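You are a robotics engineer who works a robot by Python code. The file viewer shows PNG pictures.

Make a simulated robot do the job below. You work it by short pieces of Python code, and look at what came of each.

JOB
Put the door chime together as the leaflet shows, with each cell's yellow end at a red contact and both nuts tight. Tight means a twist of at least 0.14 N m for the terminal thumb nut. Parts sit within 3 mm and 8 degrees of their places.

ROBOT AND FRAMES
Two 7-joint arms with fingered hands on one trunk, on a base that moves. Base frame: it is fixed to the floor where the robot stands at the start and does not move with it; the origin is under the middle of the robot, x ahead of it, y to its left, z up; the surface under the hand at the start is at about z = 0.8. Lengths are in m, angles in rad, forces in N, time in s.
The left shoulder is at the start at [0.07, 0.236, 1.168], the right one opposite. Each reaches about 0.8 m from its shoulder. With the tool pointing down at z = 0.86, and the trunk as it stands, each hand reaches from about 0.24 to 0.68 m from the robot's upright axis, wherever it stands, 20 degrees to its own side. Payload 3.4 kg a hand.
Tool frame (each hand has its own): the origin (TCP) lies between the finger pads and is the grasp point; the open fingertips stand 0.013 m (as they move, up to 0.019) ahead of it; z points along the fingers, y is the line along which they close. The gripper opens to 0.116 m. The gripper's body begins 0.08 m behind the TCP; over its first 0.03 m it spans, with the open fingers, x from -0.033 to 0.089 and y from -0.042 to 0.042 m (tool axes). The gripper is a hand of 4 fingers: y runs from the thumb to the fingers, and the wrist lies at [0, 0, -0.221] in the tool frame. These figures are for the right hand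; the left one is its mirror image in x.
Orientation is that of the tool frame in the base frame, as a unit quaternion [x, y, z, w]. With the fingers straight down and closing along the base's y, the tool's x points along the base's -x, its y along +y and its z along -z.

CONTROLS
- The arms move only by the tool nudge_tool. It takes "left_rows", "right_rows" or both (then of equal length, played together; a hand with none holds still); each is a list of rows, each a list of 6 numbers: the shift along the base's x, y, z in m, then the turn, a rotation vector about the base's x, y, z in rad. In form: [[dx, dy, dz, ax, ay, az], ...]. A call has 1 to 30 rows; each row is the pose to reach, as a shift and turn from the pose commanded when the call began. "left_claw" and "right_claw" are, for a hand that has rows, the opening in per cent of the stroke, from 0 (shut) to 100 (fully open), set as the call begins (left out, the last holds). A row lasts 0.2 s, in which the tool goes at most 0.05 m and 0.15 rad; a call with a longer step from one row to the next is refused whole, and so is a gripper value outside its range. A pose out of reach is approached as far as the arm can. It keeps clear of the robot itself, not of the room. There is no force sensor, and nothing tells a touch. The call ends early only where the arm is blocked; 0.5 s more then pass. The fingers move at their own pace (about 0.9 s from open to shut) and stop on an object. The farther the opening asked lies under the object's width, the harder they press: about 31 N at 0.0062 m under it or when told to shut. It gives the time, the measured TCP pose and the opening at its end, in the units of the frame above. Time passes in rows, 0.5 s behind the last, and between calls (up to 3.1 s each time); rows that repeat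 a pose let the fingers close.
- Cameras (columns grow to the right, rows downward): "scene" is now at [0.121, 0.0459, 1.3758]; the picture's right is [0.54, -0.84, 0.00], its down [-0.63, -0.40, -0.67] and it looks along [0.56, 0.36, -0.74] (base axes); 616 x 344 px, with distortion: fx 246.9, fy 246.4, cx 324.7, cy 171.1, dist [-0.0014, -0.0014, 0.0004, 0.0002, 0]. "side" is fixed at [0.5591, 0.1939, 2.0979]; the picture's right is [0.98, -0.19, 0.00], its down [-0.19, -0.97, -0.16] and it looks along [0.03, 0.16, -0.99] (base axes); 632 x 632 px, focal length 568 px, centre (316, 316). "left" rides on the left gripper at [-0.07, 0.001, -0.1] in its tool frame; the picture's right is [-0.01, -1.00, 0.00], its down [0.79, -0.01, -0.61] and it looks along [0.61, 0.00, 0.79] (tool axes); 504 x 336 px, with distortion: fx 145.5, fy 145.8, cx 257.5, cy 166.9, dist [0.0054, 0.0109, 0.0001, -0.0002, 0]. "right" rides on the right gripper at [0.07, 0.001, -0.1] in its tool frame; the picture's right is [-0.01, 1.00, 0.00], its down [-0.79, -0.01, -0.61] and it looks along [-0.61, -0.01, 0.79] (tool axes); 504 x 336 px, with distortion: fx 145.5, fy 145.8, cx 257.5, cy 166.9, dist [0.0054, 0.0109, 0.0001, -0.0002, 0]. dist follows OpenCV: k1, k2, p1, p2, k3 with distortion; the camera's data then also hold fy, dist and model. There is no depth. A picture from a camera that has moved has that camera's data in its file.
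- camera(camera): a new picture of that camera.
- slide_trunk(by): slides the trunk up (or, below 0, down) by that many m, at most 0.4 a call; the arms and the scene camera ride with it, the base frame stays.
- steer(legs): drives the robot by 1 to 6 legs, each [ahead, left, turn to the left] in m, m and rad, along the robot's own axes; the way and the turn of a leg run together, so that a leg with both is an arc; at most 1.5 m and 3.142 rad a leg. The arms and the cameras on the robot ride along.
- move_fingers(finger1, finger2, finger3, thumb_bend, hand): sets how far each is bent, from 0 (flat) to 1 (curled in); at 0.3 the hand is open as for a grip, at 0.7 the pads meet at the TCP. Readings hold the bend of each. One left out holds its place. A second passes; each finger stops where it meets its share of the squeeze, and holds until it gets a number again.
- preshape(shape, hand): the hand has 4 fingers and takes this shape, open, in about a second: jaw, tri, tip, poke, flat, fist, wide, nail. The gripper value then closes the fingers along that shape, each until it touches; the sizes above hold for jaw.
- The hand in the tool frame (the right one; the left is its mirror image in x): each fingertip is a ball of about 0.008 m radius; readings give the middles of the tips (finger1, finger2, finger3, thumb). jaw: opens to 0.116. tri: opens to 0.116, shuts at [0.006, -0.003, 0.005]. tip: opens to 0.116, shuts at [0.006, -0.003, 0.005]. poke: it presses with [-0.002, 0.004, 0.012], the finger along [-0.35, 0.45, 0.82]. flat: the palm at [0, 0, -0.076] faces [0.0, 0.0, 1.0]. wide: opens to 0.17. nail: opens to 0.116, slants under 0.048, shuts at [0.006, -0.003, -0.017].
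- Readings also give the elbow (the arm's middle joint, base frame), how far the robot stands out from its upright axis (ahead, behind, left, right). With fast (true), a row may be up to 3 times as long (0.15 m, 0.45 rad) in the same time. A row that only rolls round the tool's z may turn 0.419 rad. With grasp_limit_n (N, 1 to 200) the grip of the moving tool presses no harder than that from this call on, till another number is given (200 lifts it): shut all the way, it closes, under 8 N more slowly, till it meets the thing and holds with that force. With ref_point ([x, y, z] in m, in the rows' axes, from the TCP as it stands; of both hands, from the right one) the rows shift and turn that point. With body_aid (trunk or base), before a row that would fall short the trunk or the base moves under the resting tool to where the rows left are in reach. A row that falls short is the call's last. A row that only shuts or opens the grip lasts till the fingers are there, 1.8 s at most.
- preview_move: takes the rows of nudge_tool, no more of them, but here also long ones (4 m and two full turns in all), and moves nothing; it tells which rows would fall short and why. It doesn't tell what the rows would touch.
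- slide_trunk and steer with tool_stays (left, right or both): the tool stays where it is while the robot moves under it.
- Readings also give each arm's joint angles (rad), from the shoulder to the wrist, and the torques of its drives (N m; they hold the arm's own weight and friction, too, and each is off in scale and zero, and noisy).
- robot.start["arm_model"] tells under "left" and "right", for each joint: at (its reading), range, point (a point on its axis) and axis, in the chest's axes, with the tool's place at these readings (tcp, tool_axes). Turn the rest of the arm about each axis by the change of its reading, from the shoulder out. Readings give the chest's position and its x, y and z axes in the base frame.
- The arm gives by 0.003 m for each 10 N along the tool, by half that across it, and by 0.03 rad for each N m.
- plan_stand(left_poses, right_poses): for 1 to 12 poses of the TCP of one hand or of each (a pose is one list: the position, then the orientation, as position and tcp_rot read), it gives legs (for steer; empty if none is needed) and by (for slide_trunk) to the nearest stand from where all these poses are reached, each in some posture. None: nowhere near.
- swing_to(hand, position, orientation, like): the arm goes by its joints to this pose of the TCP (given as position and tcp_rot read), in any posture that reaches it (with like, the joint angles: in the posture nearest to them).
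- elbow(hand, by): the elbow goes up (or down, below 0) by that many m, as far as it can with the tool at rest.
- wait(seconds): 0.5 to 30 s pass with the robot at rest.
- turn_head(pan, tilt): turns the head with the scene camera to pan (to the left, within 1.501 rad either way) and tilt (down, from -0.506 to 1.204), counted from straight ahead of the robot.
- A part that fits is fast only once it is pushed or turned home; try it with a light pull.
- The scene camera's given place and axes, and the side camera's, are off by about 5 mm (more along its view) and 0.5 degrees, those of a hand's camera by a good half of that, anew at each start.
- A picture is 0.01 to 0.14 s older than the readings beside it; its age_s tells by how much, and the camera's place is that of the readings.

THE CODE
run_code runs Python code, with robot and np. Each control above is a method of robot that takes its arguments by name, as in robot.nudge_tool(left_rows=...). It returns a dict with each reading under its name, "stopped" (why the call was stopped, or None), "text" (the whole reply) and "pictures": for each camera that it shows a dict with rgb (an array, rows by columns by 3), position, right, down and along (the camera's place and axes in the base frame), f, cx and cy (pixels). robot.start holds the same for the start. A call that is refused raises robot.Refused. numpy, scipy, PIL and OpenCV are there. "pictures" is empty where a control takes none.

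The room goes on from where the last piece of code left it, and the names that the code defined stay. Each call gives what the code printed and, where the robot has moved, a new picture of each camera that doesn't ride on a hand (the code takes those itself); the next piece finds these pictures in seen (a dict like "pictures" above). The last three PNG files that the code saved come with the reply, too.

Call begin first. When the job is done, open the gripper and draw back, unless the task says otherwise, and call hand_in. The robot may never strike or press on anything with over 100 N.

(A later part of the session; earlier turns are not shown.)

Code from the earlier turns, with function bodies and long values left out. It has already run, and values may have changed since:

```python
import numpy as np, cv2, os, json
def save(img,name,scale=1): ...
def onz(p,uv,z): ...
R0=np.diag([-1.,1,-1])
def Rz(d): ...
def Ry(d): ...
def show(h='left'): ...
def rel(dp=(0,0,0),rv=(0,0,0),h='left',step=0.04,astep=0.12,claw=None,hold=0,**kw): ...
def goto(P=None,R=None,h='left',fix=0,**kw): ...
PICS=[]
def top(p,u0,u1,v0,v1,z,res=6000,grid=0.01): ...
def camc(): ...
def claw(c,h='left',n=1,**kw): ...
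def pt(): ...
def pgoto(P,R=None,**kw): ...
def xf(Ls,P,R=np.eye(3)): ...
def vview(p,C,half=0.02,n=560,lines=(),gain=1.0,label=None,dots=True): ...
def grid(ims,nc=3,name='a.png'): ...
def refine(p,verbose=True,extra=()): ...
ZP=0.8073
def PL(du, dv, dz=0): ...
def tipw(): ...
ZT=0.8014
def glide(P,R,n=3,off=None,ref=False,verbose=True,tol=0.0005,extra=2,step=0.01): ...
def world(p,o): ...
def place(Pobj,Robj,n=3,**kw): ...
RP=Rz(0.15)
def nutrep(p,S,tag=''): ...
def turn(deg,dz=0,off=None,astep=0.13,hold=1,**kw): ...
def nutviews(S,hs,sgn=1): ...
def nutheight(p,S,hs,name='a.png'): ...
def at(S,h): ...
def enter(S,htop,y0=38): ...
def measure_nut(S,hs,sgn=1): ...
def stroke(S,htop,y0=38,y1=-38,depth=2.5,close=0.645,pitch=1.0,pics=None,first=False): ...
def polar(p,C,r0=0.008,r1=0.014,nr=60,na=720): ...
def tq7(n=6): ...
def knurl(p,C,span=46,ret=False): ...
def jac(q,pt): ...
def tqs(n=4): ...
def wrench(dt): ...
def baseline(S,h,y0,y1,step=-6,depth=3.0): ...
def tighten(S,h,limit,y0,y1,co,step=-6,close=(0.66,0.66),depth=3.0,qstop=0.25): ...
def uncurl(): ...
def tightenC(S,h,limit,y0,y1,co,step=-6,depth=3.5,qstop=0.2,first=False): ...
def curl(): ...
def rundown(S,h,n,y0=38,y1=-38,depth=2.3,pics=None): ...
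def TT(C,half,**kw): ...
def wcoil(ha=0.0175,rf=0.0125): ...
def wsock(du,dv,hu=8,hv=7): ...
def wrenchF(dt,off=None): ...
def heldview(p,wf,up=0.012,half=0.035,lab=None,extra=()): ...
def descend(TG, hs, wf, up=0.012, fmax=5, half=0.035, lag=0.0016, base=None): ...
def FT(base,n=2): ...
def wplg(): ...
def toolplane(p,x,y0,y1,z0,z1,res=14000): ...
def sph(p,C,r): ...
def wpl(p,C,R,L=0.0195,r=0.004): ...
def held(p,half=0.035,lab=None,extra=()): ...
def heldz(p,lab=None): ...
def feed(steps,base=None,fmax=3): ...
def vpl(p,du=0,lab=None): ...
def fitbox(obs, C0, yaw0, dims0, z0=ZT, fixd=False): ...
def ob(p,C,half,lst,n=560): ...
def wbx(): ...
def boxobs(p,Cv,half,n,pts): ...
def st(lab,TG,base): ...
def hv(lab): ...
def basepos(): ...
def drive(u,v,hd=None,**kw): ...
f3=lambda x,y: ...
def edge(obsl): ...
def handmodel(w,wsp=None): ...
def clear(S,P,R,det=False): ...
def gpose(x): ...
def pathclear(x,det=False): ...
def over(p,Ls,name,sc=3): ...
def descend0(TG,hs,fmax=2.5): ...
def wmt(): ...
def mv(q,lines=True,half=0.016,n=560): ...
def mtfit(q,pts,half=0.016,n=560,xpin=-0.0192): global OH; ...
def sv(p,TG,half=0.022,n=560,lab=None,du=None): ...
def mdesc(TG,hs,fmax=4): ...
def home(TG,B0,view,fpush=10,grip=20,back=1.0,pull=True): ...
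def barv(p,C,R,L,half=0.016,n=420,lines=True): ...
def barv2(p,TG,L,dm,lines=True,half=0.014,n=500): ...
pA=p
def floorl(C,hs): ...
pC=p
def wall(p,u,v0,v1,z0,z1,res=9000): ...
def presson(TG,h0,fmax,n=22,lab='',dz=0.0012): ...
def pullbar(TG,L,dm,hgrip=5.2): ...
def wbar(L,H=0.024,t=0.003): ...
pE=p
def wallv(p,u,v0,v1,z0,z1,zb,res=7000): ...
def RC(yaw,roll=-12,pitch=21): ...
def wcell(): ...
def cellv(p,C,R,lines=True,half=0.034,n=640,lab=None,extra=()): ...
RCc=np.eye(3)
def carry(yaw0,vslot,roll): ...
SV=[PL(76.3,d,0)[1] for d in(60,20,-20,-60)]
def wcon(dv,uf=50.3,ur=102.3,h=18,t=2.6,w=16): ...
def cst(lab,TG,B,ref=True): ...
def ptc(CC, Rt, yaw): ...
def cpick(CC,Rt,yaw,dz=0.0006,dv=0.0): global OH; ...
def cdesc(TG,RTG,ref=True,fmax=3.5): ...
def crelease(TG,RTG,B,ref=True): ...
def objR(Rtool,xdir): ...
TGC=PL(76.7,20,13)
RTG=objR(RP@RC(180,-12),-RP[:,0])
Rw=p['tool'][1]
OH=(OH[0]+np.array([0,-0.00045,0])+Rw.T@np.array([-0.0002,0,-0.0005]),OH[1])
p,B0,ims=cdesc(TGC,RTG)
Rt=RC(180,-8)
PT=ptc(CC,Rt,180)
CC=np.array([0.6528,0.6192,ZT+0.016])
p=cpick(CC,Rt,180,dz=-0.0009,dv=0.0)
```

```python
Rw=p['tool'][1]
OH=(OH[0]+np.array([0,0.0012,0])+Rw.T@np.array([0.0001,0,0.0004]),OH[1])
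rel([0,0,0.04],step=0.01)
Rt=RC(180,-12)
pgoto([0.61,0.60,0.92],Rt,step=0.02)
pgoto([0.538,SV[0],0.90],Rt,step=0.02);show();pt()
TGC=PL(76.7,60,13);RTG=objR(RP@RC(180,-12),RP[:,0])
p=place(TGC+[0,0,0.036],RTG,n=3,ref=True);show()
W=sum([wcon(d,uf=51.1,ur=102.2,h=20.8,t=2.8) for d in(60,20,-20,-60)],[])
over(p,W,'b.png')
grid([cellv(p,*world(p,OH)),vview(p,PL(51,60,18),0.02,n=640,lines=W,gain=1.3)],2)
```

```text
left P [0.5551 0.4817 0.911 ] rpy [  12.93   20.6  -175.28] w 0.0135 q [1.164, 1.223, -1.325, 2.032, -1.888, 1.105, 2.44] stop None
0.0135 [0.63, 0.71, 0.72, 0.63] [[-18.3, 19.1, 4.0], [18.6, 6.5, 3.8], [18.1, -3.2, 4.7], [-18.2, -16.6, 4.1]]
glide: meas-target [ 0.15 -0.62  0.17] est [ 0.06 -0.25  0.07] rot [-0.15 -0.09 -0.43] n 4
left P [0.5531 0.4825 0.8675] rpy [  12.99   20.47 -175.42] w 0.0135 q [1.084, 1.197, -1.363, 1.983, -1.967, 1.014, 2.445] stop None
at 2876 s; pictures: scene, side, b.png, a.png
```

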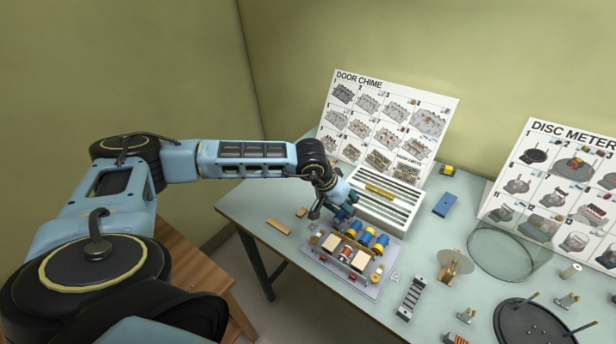

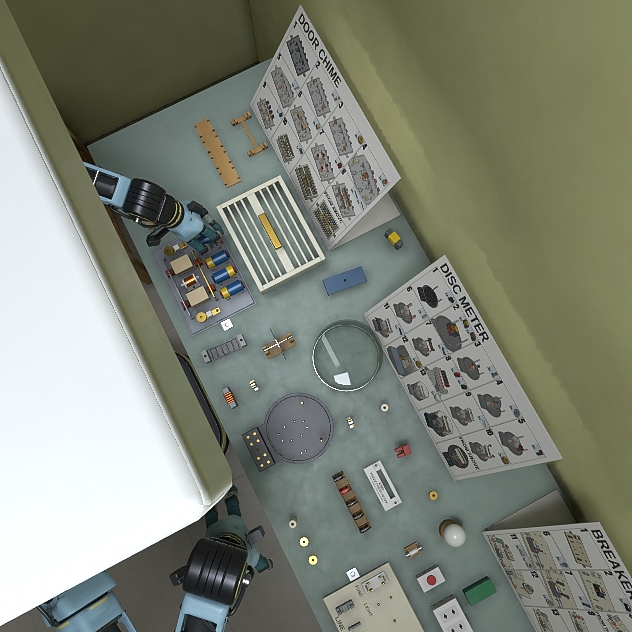

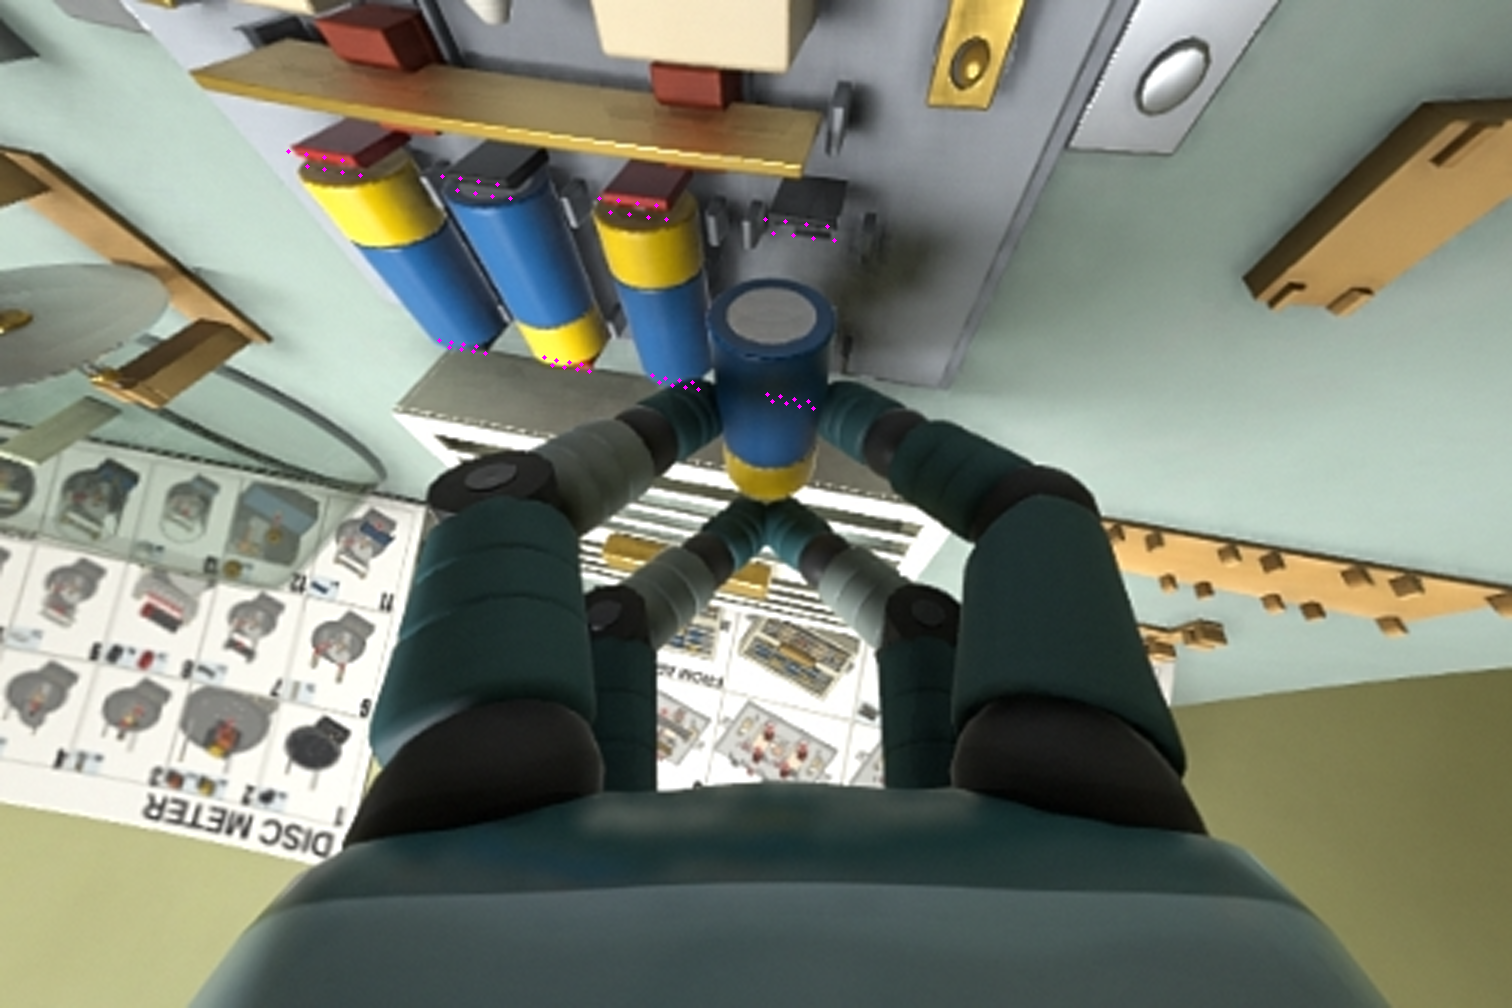

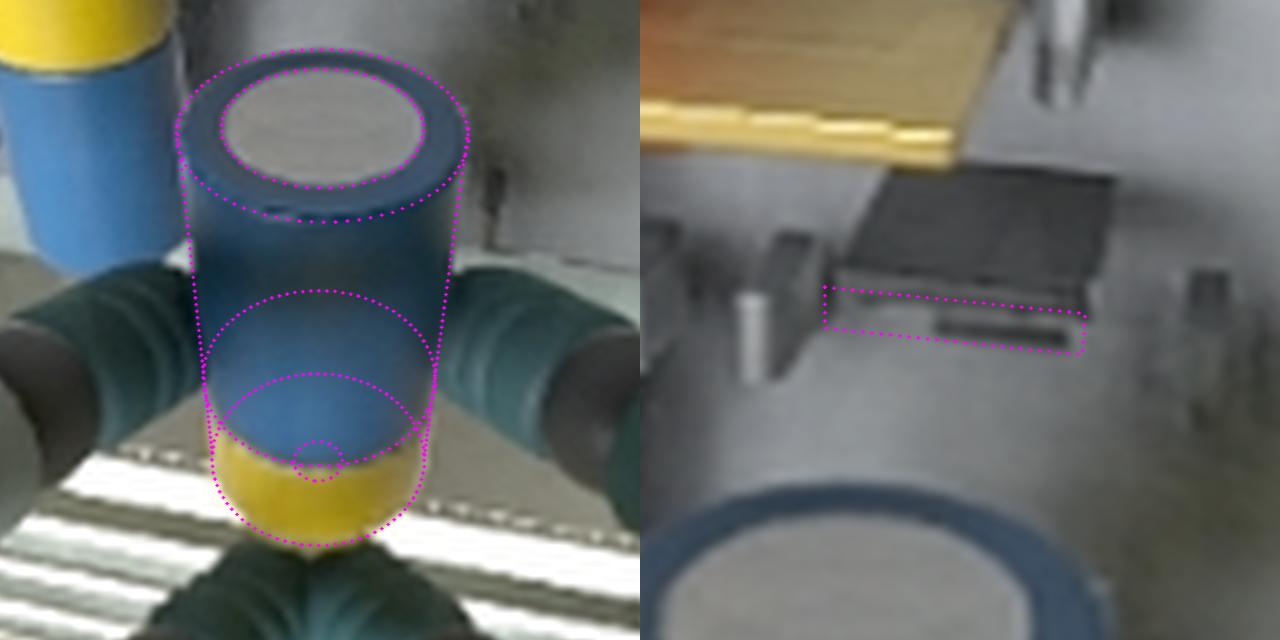

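```python
cand=[q for q in PICS[-260:] if q.get('name')=='left' and 'tool' in q and abs(q['tool'][0][2]-0.867)<0.003 and abs(q['tool'][0][0]-0.553)<0.003]
print([(q['id'],q['tool'][0].round(4).tolist()) for q in cand])
q3=[q for q in cand if abs(q['tool'][0][1]-0.404)<0.003][-1]
q3=refine(q3)
ims=[vview(q3,PL(51,-20,18),0.02,n=560,lines=W,gain=1.3)]
for k in range(2):
    q=camc();ims.append(vview(q,PL(51,60,18),0.02,n=560,lines=W,gain=1.3))
refine(q)
grid(ims,3)
```

```text
[(1453, [0.5524, 0.3615, 0.8648]), (1500, [0.5529, 0.3621, 0.8698]), (1520, [0.5524, 0.4031, 0.8673]), (1521, [0.5525, 0.4033, 0.8671]), (1522, [0.5525, 0.4034, 0.8672]), (1523, [0.5525, 0.4034, 0.8672]), (1524, [0.5541, 0.4034, 0.8653]), (1567, [0.5535, 0.4414, 0.8683]), (1568, [0.5535, 0.4414, 0.8683]), (1611, [0.5524, 0.4838, 0.8672]), (1612, [0.5534, 0.4827, 0.8672])]
refine 2 [-0.15 -0.66 -0.31] [-0.04  0.01 -0.01]
no marks
at 2876 s; pictures: a.png
```

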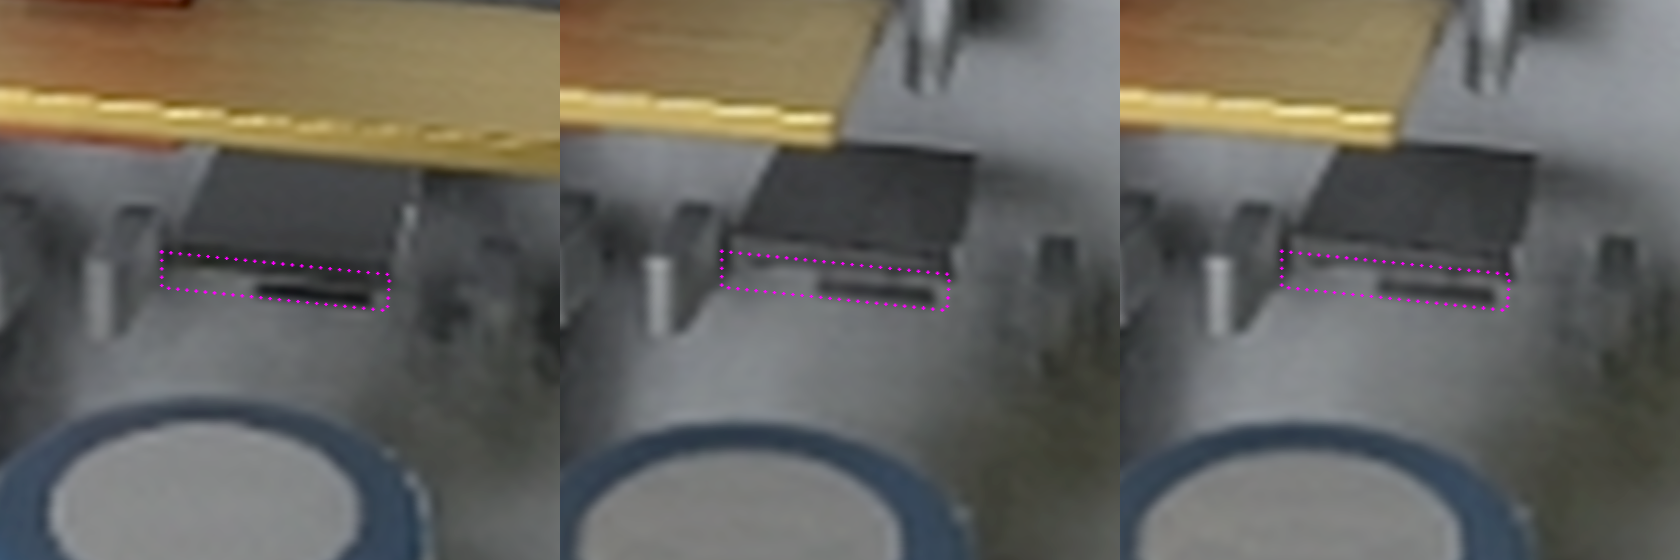

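```python
TGC=PL(76.5,60.3,13)
p,B0,ims=cdesc(TGC,RTG,ref=False)
grid(ims,2)
```

```text
glide: meas-target [ 0.18 -0.08 -0.66] est [ 0.07 -0.03 -0.26] rot [-0.22  0.08  0.05] n 4
h 21 [-1.1  -0.24 20.55] F [-0.   0.   0.2] [[-18.6, 18.5, 3.1], [-18.1, -18.0, 4.2]]
h 18 [ 0.25  0.39 18.17] F [ 0.   0.  -0.1] [[-19.2, 17.3, 3.9], [-18.1, -18.0, 4.2]]
h 15 [-0.99 -0.44 13.82] F [-0.2 -0.1 -0.3] [[-19.2, 17.3, 3.9], [-18.1, -18.0, 4.2]]
h 12 [-0.66 -0.16 10.57] F [-0.  -0.   0.2] [[-19.2, 17.3, 3.9], [-18.1, -18.0, 4.2]]
h 9 [ 0.7  -0.92  8.28] F [0.  0.  0.1] [[-19.2, 17.3, 3.9], [-18.1, -18.0, 4.2]]
h 6 [0.02 0.83 4.32] F [-0.1 -0.1  0.1] [[-19.2, 17.3, 3.9], [-18.1, -18.0, 4.2]]
h 3 [ 0.52 -1.18  3.07] F [-0.   0.  -0.2] [[-19.2, 17.3, 3.9], [-18.1, -18.0, 4.2]]
h 2 [-0.02  0.45  1.2 ] F [-0.5  0.3  0.8] [[-19.2, 17.3, 3.9], [-18.4, -17.0, 4.6]]
h 1 [ 1.54 -0.93  1.54] F [ 0.  -0.2 -0.2] [[-19.2, 17.3, 3.9], [-18.4, -17.0, 4.6]]
h 0 [ 0.33  0.27 -0.52] F [-0.1  0.4 -2.1] [[-18.5, 19.6, 4.5], [-18.4, -17.0, 4.6]]
h -1 [ 0.38  0.36 -0.61] F [ 0.   0.4 -2.6] [[-18.5, 19.6, 4.5], [-18.4, -17.0, 4.6]]
h -2 [-0.24  0.48 -0.31] F [-0.2 -0.4 -6.2] [[-18.5, 19.6, 4.5], [-18.4, -17.0, 4.6]]
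at 2895 s; pictures: scene, side, a.png
```

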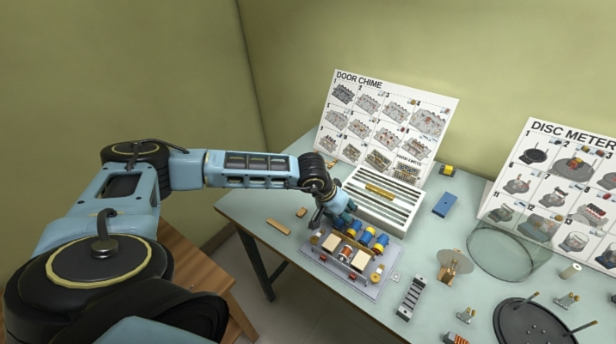

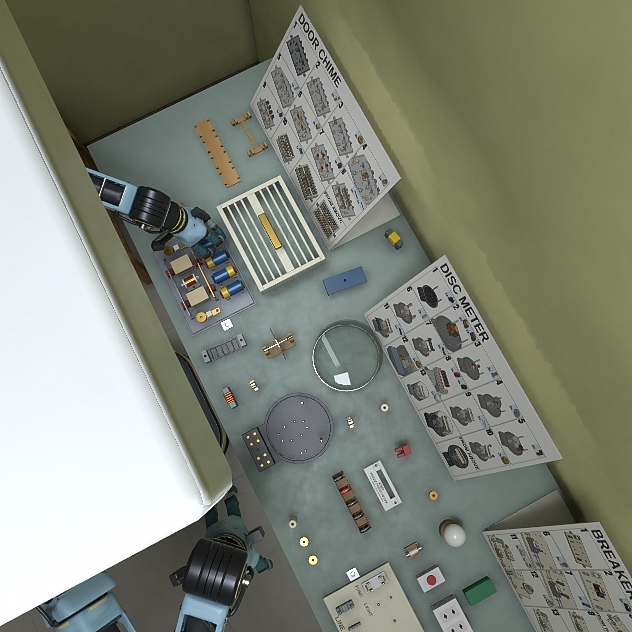

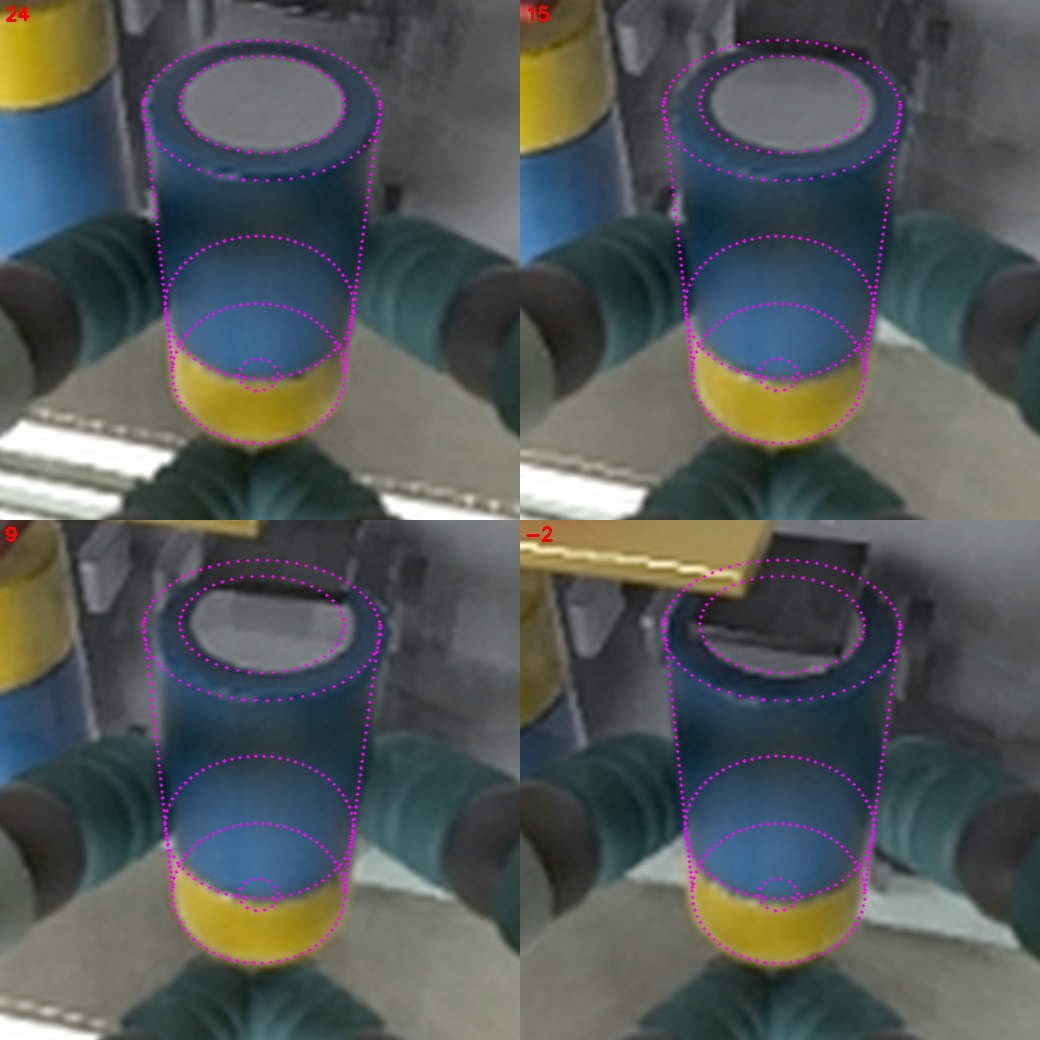

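```python
p=crelease(TGC,RTG,B0,ref=False)
pgoto([0.53,0.47,0.92],RC(180,0,10),step=0.02)
claw(100,n=4)
goto([0.49,0.43,0.92],Rz(90)@R0,step=0.02)
goto([0.485,0.42,0.91],Rz(0)@R0,step=0.02);show()
p=camc();pF=p
W=sum([xf(wcell(),PL(76.7,d,13),RP@Rz(a)) for d,a in((60,0),(20,180),(-20,0),(-60,180))],[])
over(p,W,'b.png')
save(top(p,0.40,0.58,0.30,0.54,ZP+0.013,6000),'c.png')
```

```text
push0 [-0.22  0.39 -0.42] F [-0.9 -0.9 -8.2] [[-18.5, 19.6, 4.5], [-18.1, -16.4, 4.3]]
push1 [-0.17  0.94 -0.5 ] F [ -0.8  -2.4 -10.1] [[-18.5, 19.6, 4.5], [-17.5, -16.5, 2.7]]
back [-0.33  0.98 -0.25] F [-0.6  0.2 -4. ] [[-18.5, 19.6, 4.5], [-17.5, -16.5, 2.7]]
0.0244 [0.59, 0.67, 0.69, 0.59] [[-18.6, 24.1, 3.6], [18.7, 13.1, 5.7], [19.4, -9.5, 4.4], [-19.0, -21.4, 4.5]]
open [ 0.08  1.52 -0.27] F [-1.2 -0.8 -6.3] [[-18.6, 24.1, 3.6], [-18.1, -21.9, 4.2]]
up4 [-0.05  1.22  1.59] F [-0.3 -3.  -1.8] [[-18.6, 26.2, 4.7], [-17.8, -18.6, 3.7]]
up16 [-0.23  0.71 13.27] F [-0.5  0.2  0.2] [[-19.1, 20.7, 4.4], [-18.2, -21.1, 5.4]]
left P [0.4825 0.4199 0.9116] rpy [-0.02 -0.11 -0.05] w 0.1156 q [1.365, 0.922, -1.484, 2.009, -1.721, 1.55, -0.492] stop None
at 2917 s; pictures: scene, side, a.png, b.png, c.png
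```

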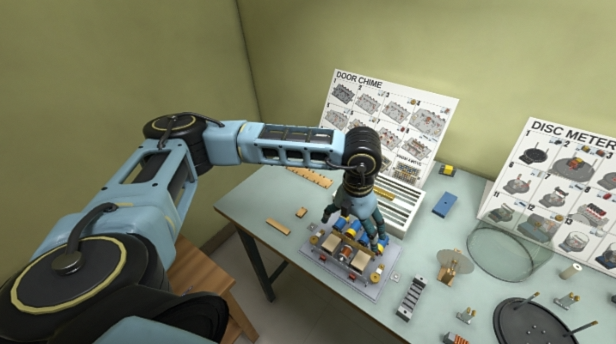

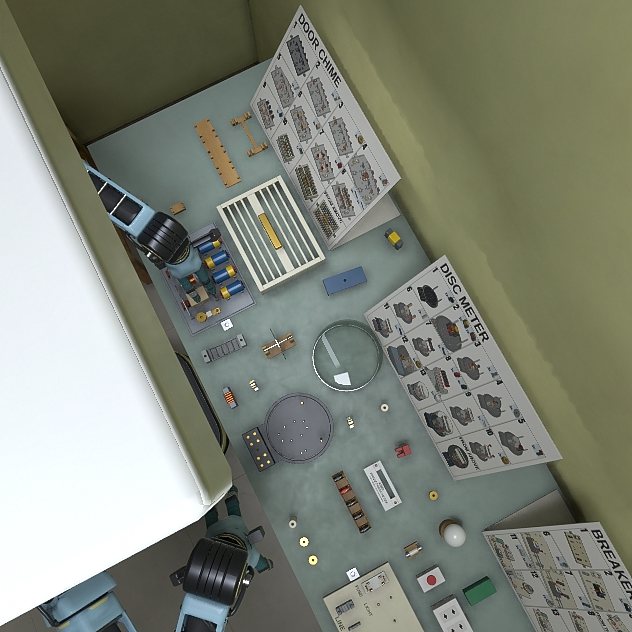

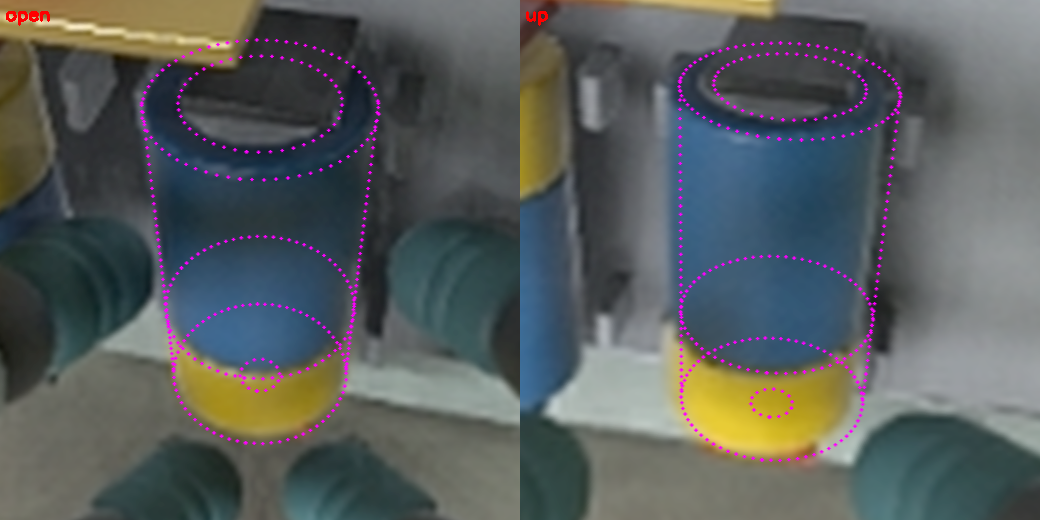

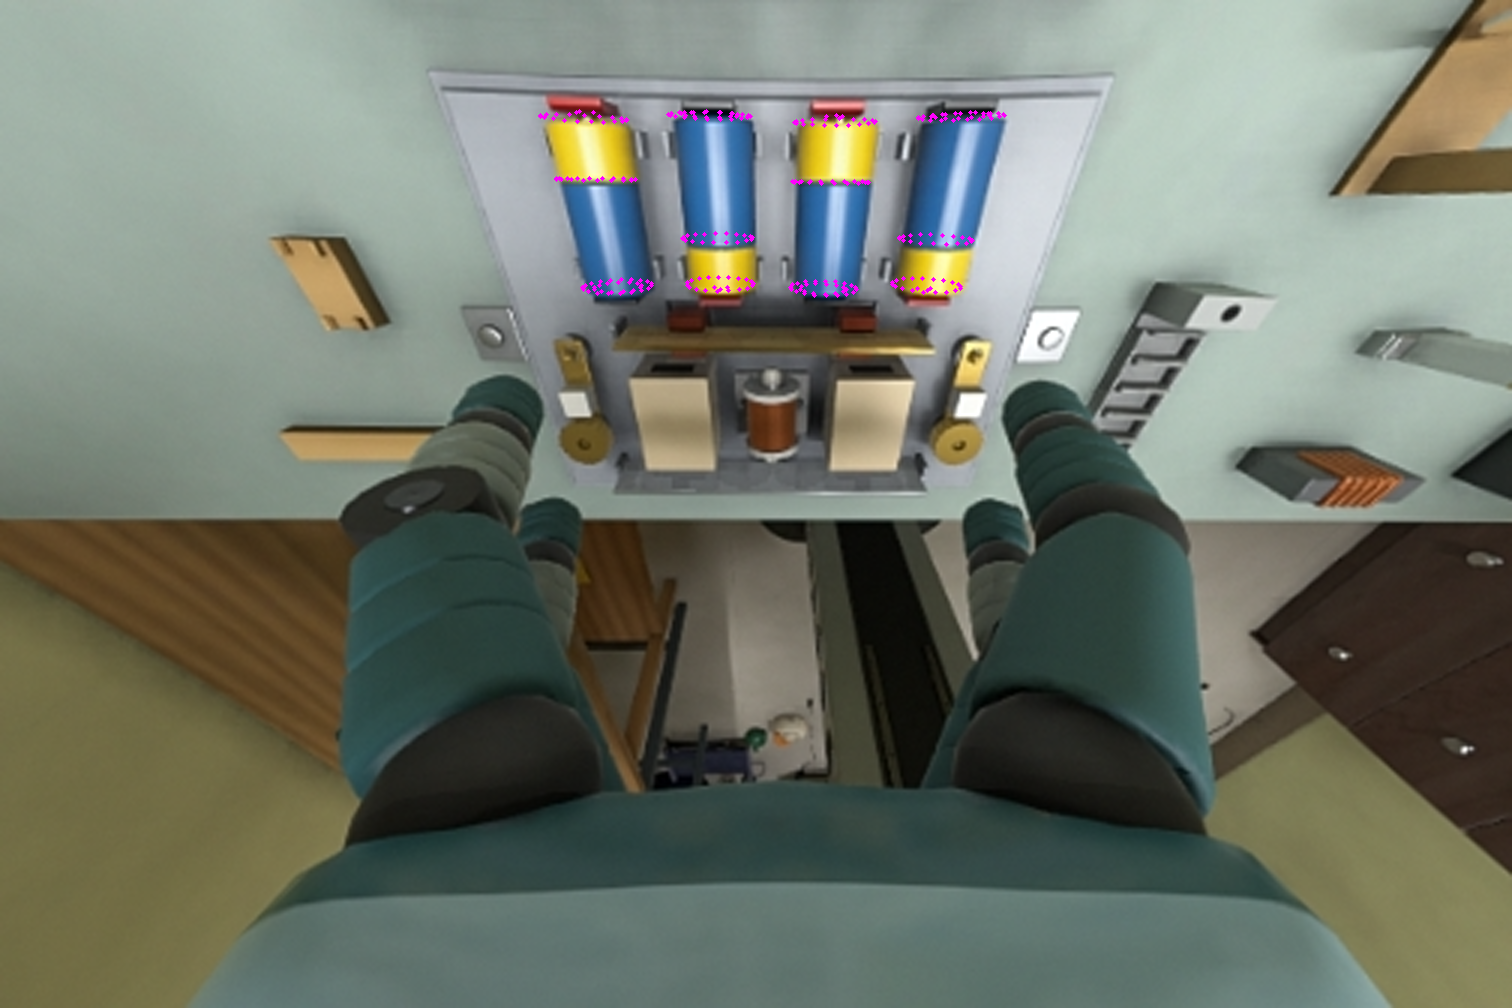

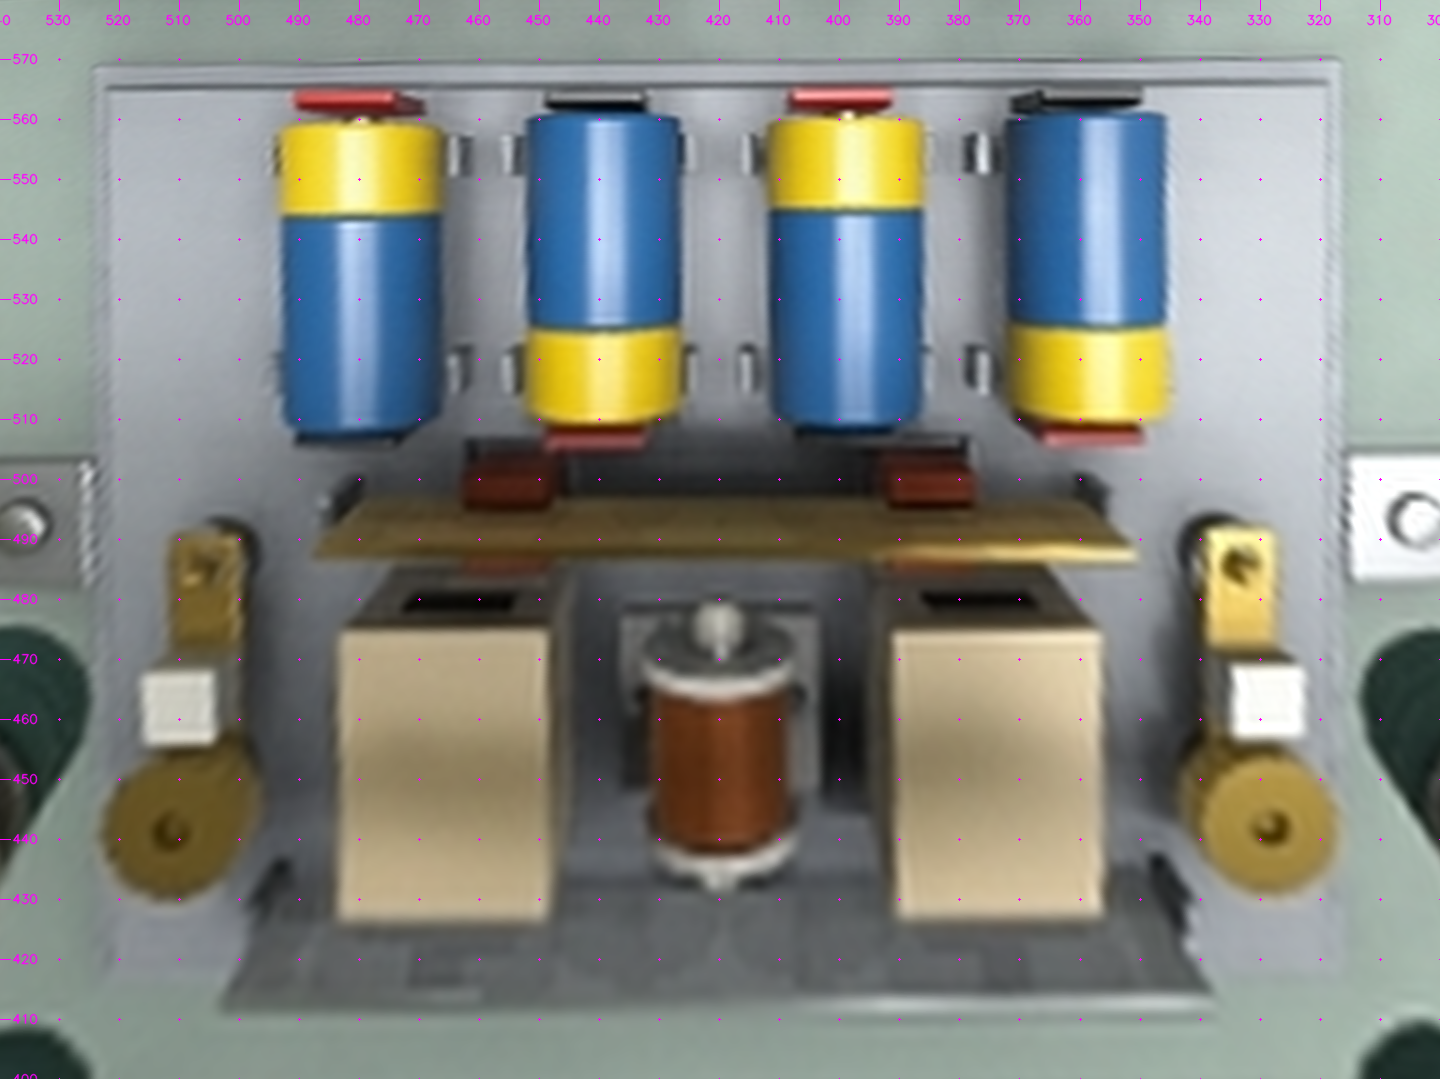

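```python
goto([0.52,0.43,0.94],R0,step=0.02)
drive(0.10,0.24,0)
goto([0.61,0.435,0.95],R0,step=0.02);show()
k1=camc();print(k1['position'])
over(k1,[],'b.png')
goto([0.64,0.47,0.95],Rz(90)@R0,step=0.02)
k2=camc();print(k2['position'])
over(k2,[],'c.png')
goto([0.60,0.435,0.94],Rz(170)@Ry(15)@R0,step=0.02);show()
k3=camc();print(k3['position'])
over(k3,[],'a.png')
```

```text
base [0.104 0.235 0.245] None
left P [0.6109 0.4354 0.9508] rpy [-0.11  0.02 -0.16] w 0.1156 q [1.449, 0.771, -1.428, 1.62, -1.656, 1.628, -0.735] stop None
[0.6767 0.4361 1.0464]
[0.6402 0.5368 1.0448]
left P [0.6001 0.437  0.9398] rpy [ -0.06  14.74 170.1 ] w 0.1156 q [1.288, 0.948, -1.319, 1.941, -1.902, 1.464, 2.365] stop None
[0.5125 0.4508 1.0149]
at 2927 s; pictures: scene, side, b.png, c.png, a.png
```

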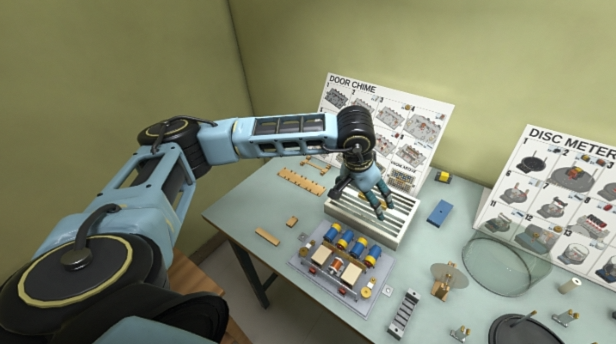

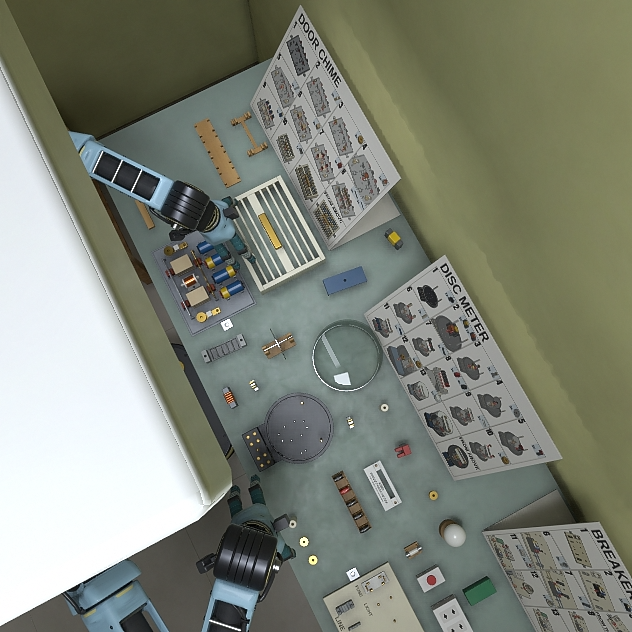

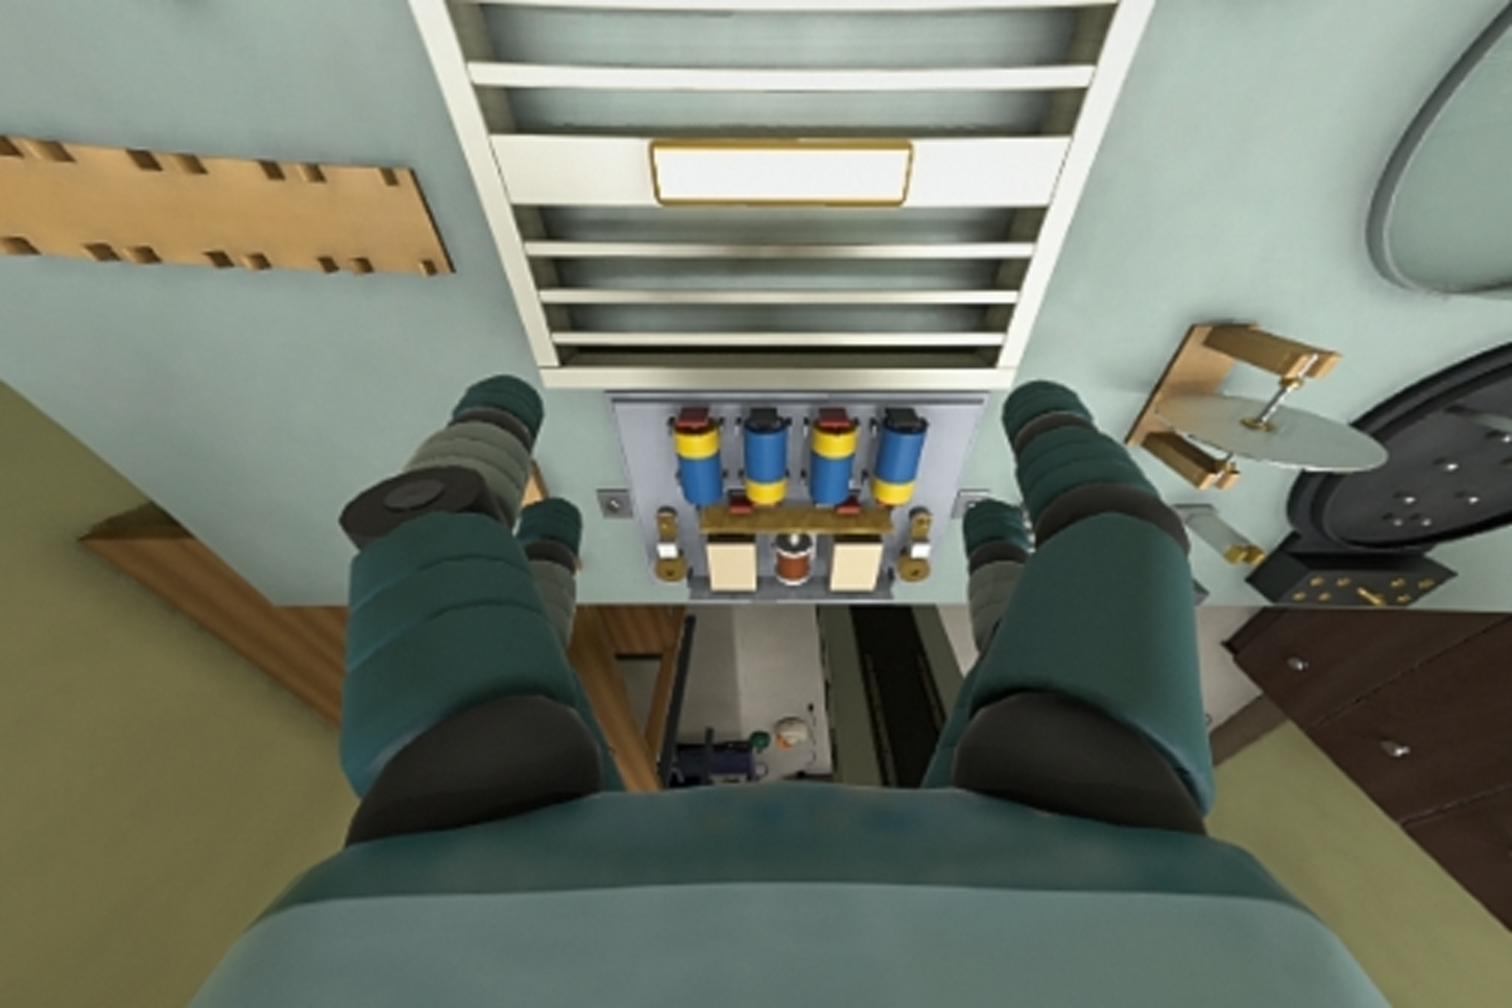

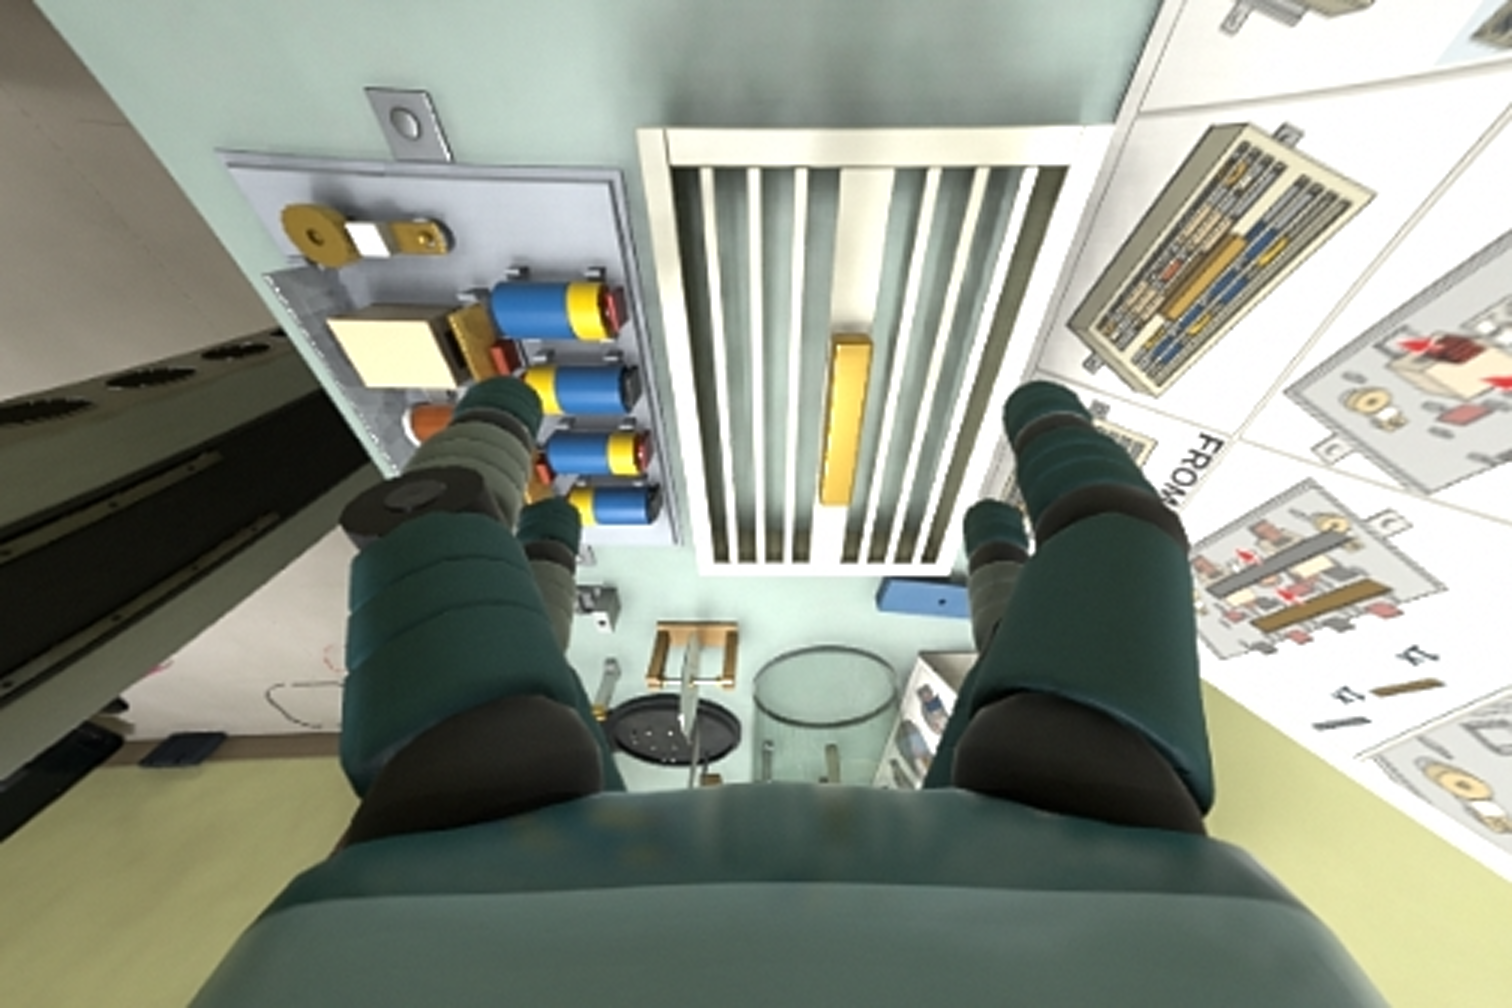

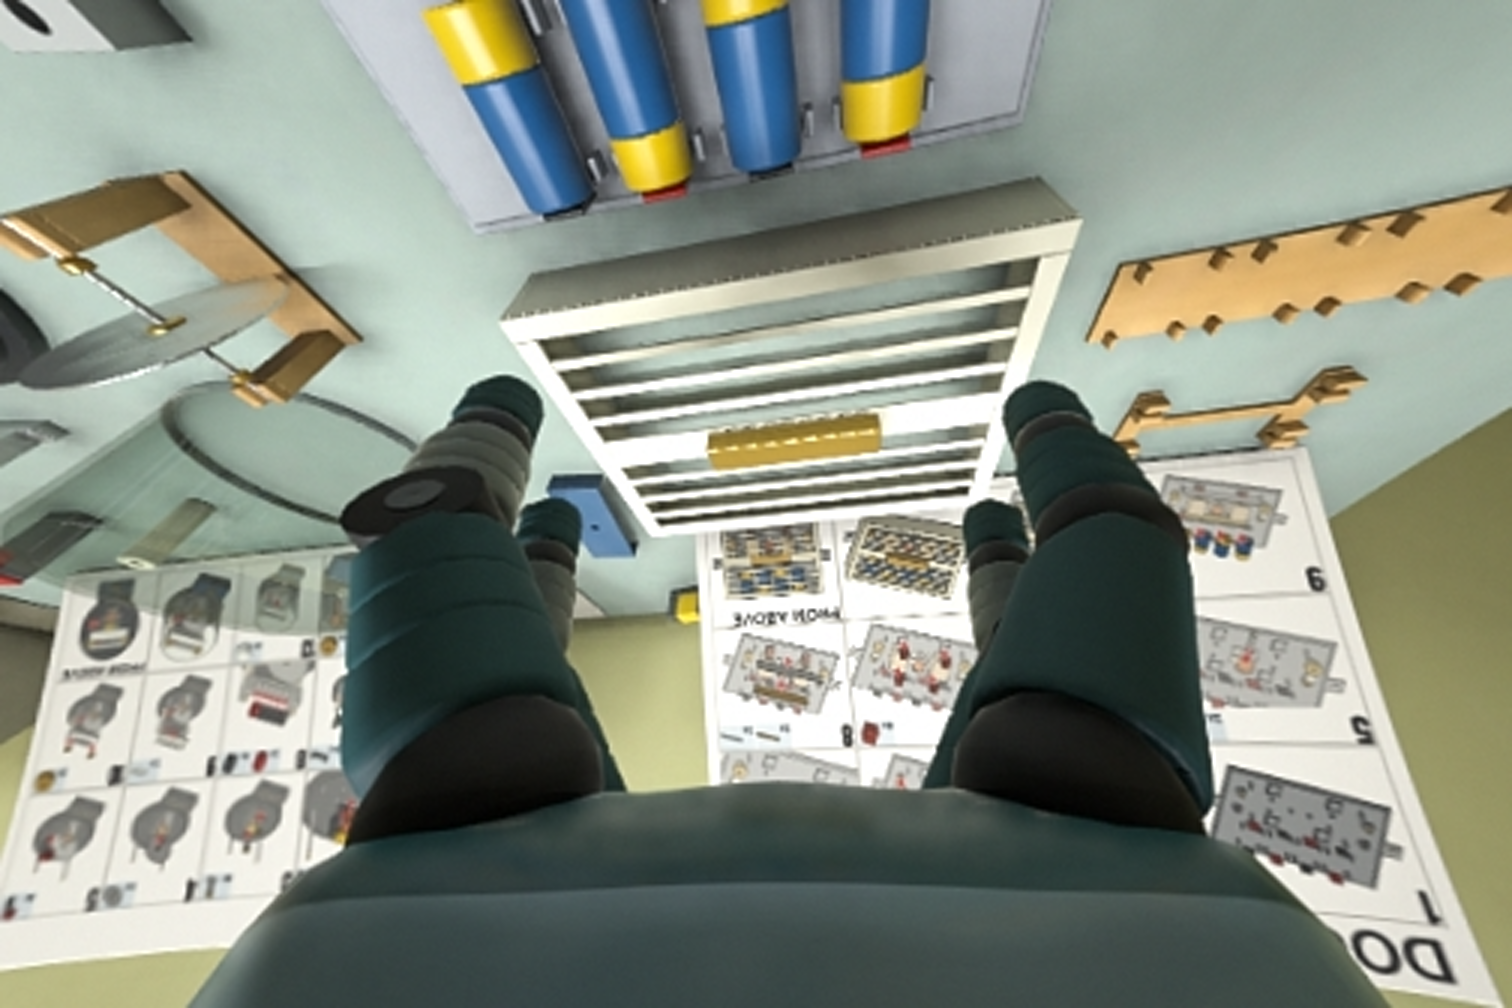

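```python
def P3(x,y): return np.array([(x+.5)/3-.5,(y+.5)/3-.5])
def tr(*a):
    A=np.zeros((3,3));b=np.zeros(3);rays=[]
    for q,xy in a:
        X=onz(q,P3(*xy),0.8);X=np.array(X).reshape(3);d=X-q['position'];d/=np.linalg.norm(d);M=np.eye(3)-np.outer(d,d);A+=M;b+=M@q['position'];rays.append((q['position'],M))
    X=np.linalg.solve(A,b);print((X*1000).round(1),[round(float(np.linalg.norm(M@(X-o)))*1000,2) for o,M in rays]);return X
tr((k1,(540,387)),(k2,(638,129)),(k3,(1082,220)))
tr((k1,(1012,387)),(k2,(700,575)),(k3,(500,322)))
tr((k2,(948,575)),(k3,(652,535)))
print(onz(k3,P3(1039,177),ZT),onz(k3,P3(531,273),ZT),onz(k2,P3(1116,125),0.842))
tr((k1,(658,204)),(k2,(833,343)))
tr((k1,(652,141)),(k2,(872,343)))
tr((k1,(906,205)),(k2,(822,504)))
tr((k1,(912,143)),(k2,(850,504)))
```

```text
[591.3 545.9 844.8] [0.93, 1.48, 0.91]
[592.3 319.8 843.7] [1.48, 0.59, 2.05]
[757.3 322.  843.1] [1.01, 1.01]
[0.5906 0.5472 0.8014] [0.5914 0.3213 0.8014] [0.7581 0.5462 0.842 ]
[665.1 476.6 856.3] [0.2, 0.2]
[682.2 476.2 854.5] [0.12, 0.12]
[666.5 387.2 853.7] [1.36, 1.36]
[682.7 388.4 854.4] [0.42, 0.42]
at 2927 s; pictures: none, as the robot has not moved
```

```python
ims=[vview(pC,np.array([0.569,0.529,ZP]),0.012,n=520,gain=1.2),vview(pC,np.array([0.569,0.311,ZP]),0.012,n=520,gain=1.2),vview(k2,np.array([0.569,0.529,ZP]),0.012,n=520,gain=1.2),
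 vview(pA,np.array([0.411,0.311,ZP]),0.012,n=520,gain=1.2),vview(k2,np.array([0.411,0.529,ZP]),0.012,n=520,gain=1.2),vview(k3,np.array([0.569,0.529,ZP]),0.012,n=520,gain=1.2)]
grid(ims,3)
ims=[top(pA,0.400,0.424,0.300,0.324,ZP,22000,0.002),top(pE,0.556,0.580,0.408,0.432,ZP,22000,0.002),top(pC,0.556,0.580,0.408,0.432,ZP,22000,0.002)]
n=min(i.shape[0] for i in ims);m=min(i.shape[1] for i in ims)
grid([i[:n,:m] for i in ims],3,'b.png')
print(pA['position'],pE['position'],pC['position'])
```

```text
[0.426  0.335  0.9804] [0.5663 0.4212 0.9955] [0.6049 0.421  0.9561]
at 2927 s; pictures: a.png, b.png
```

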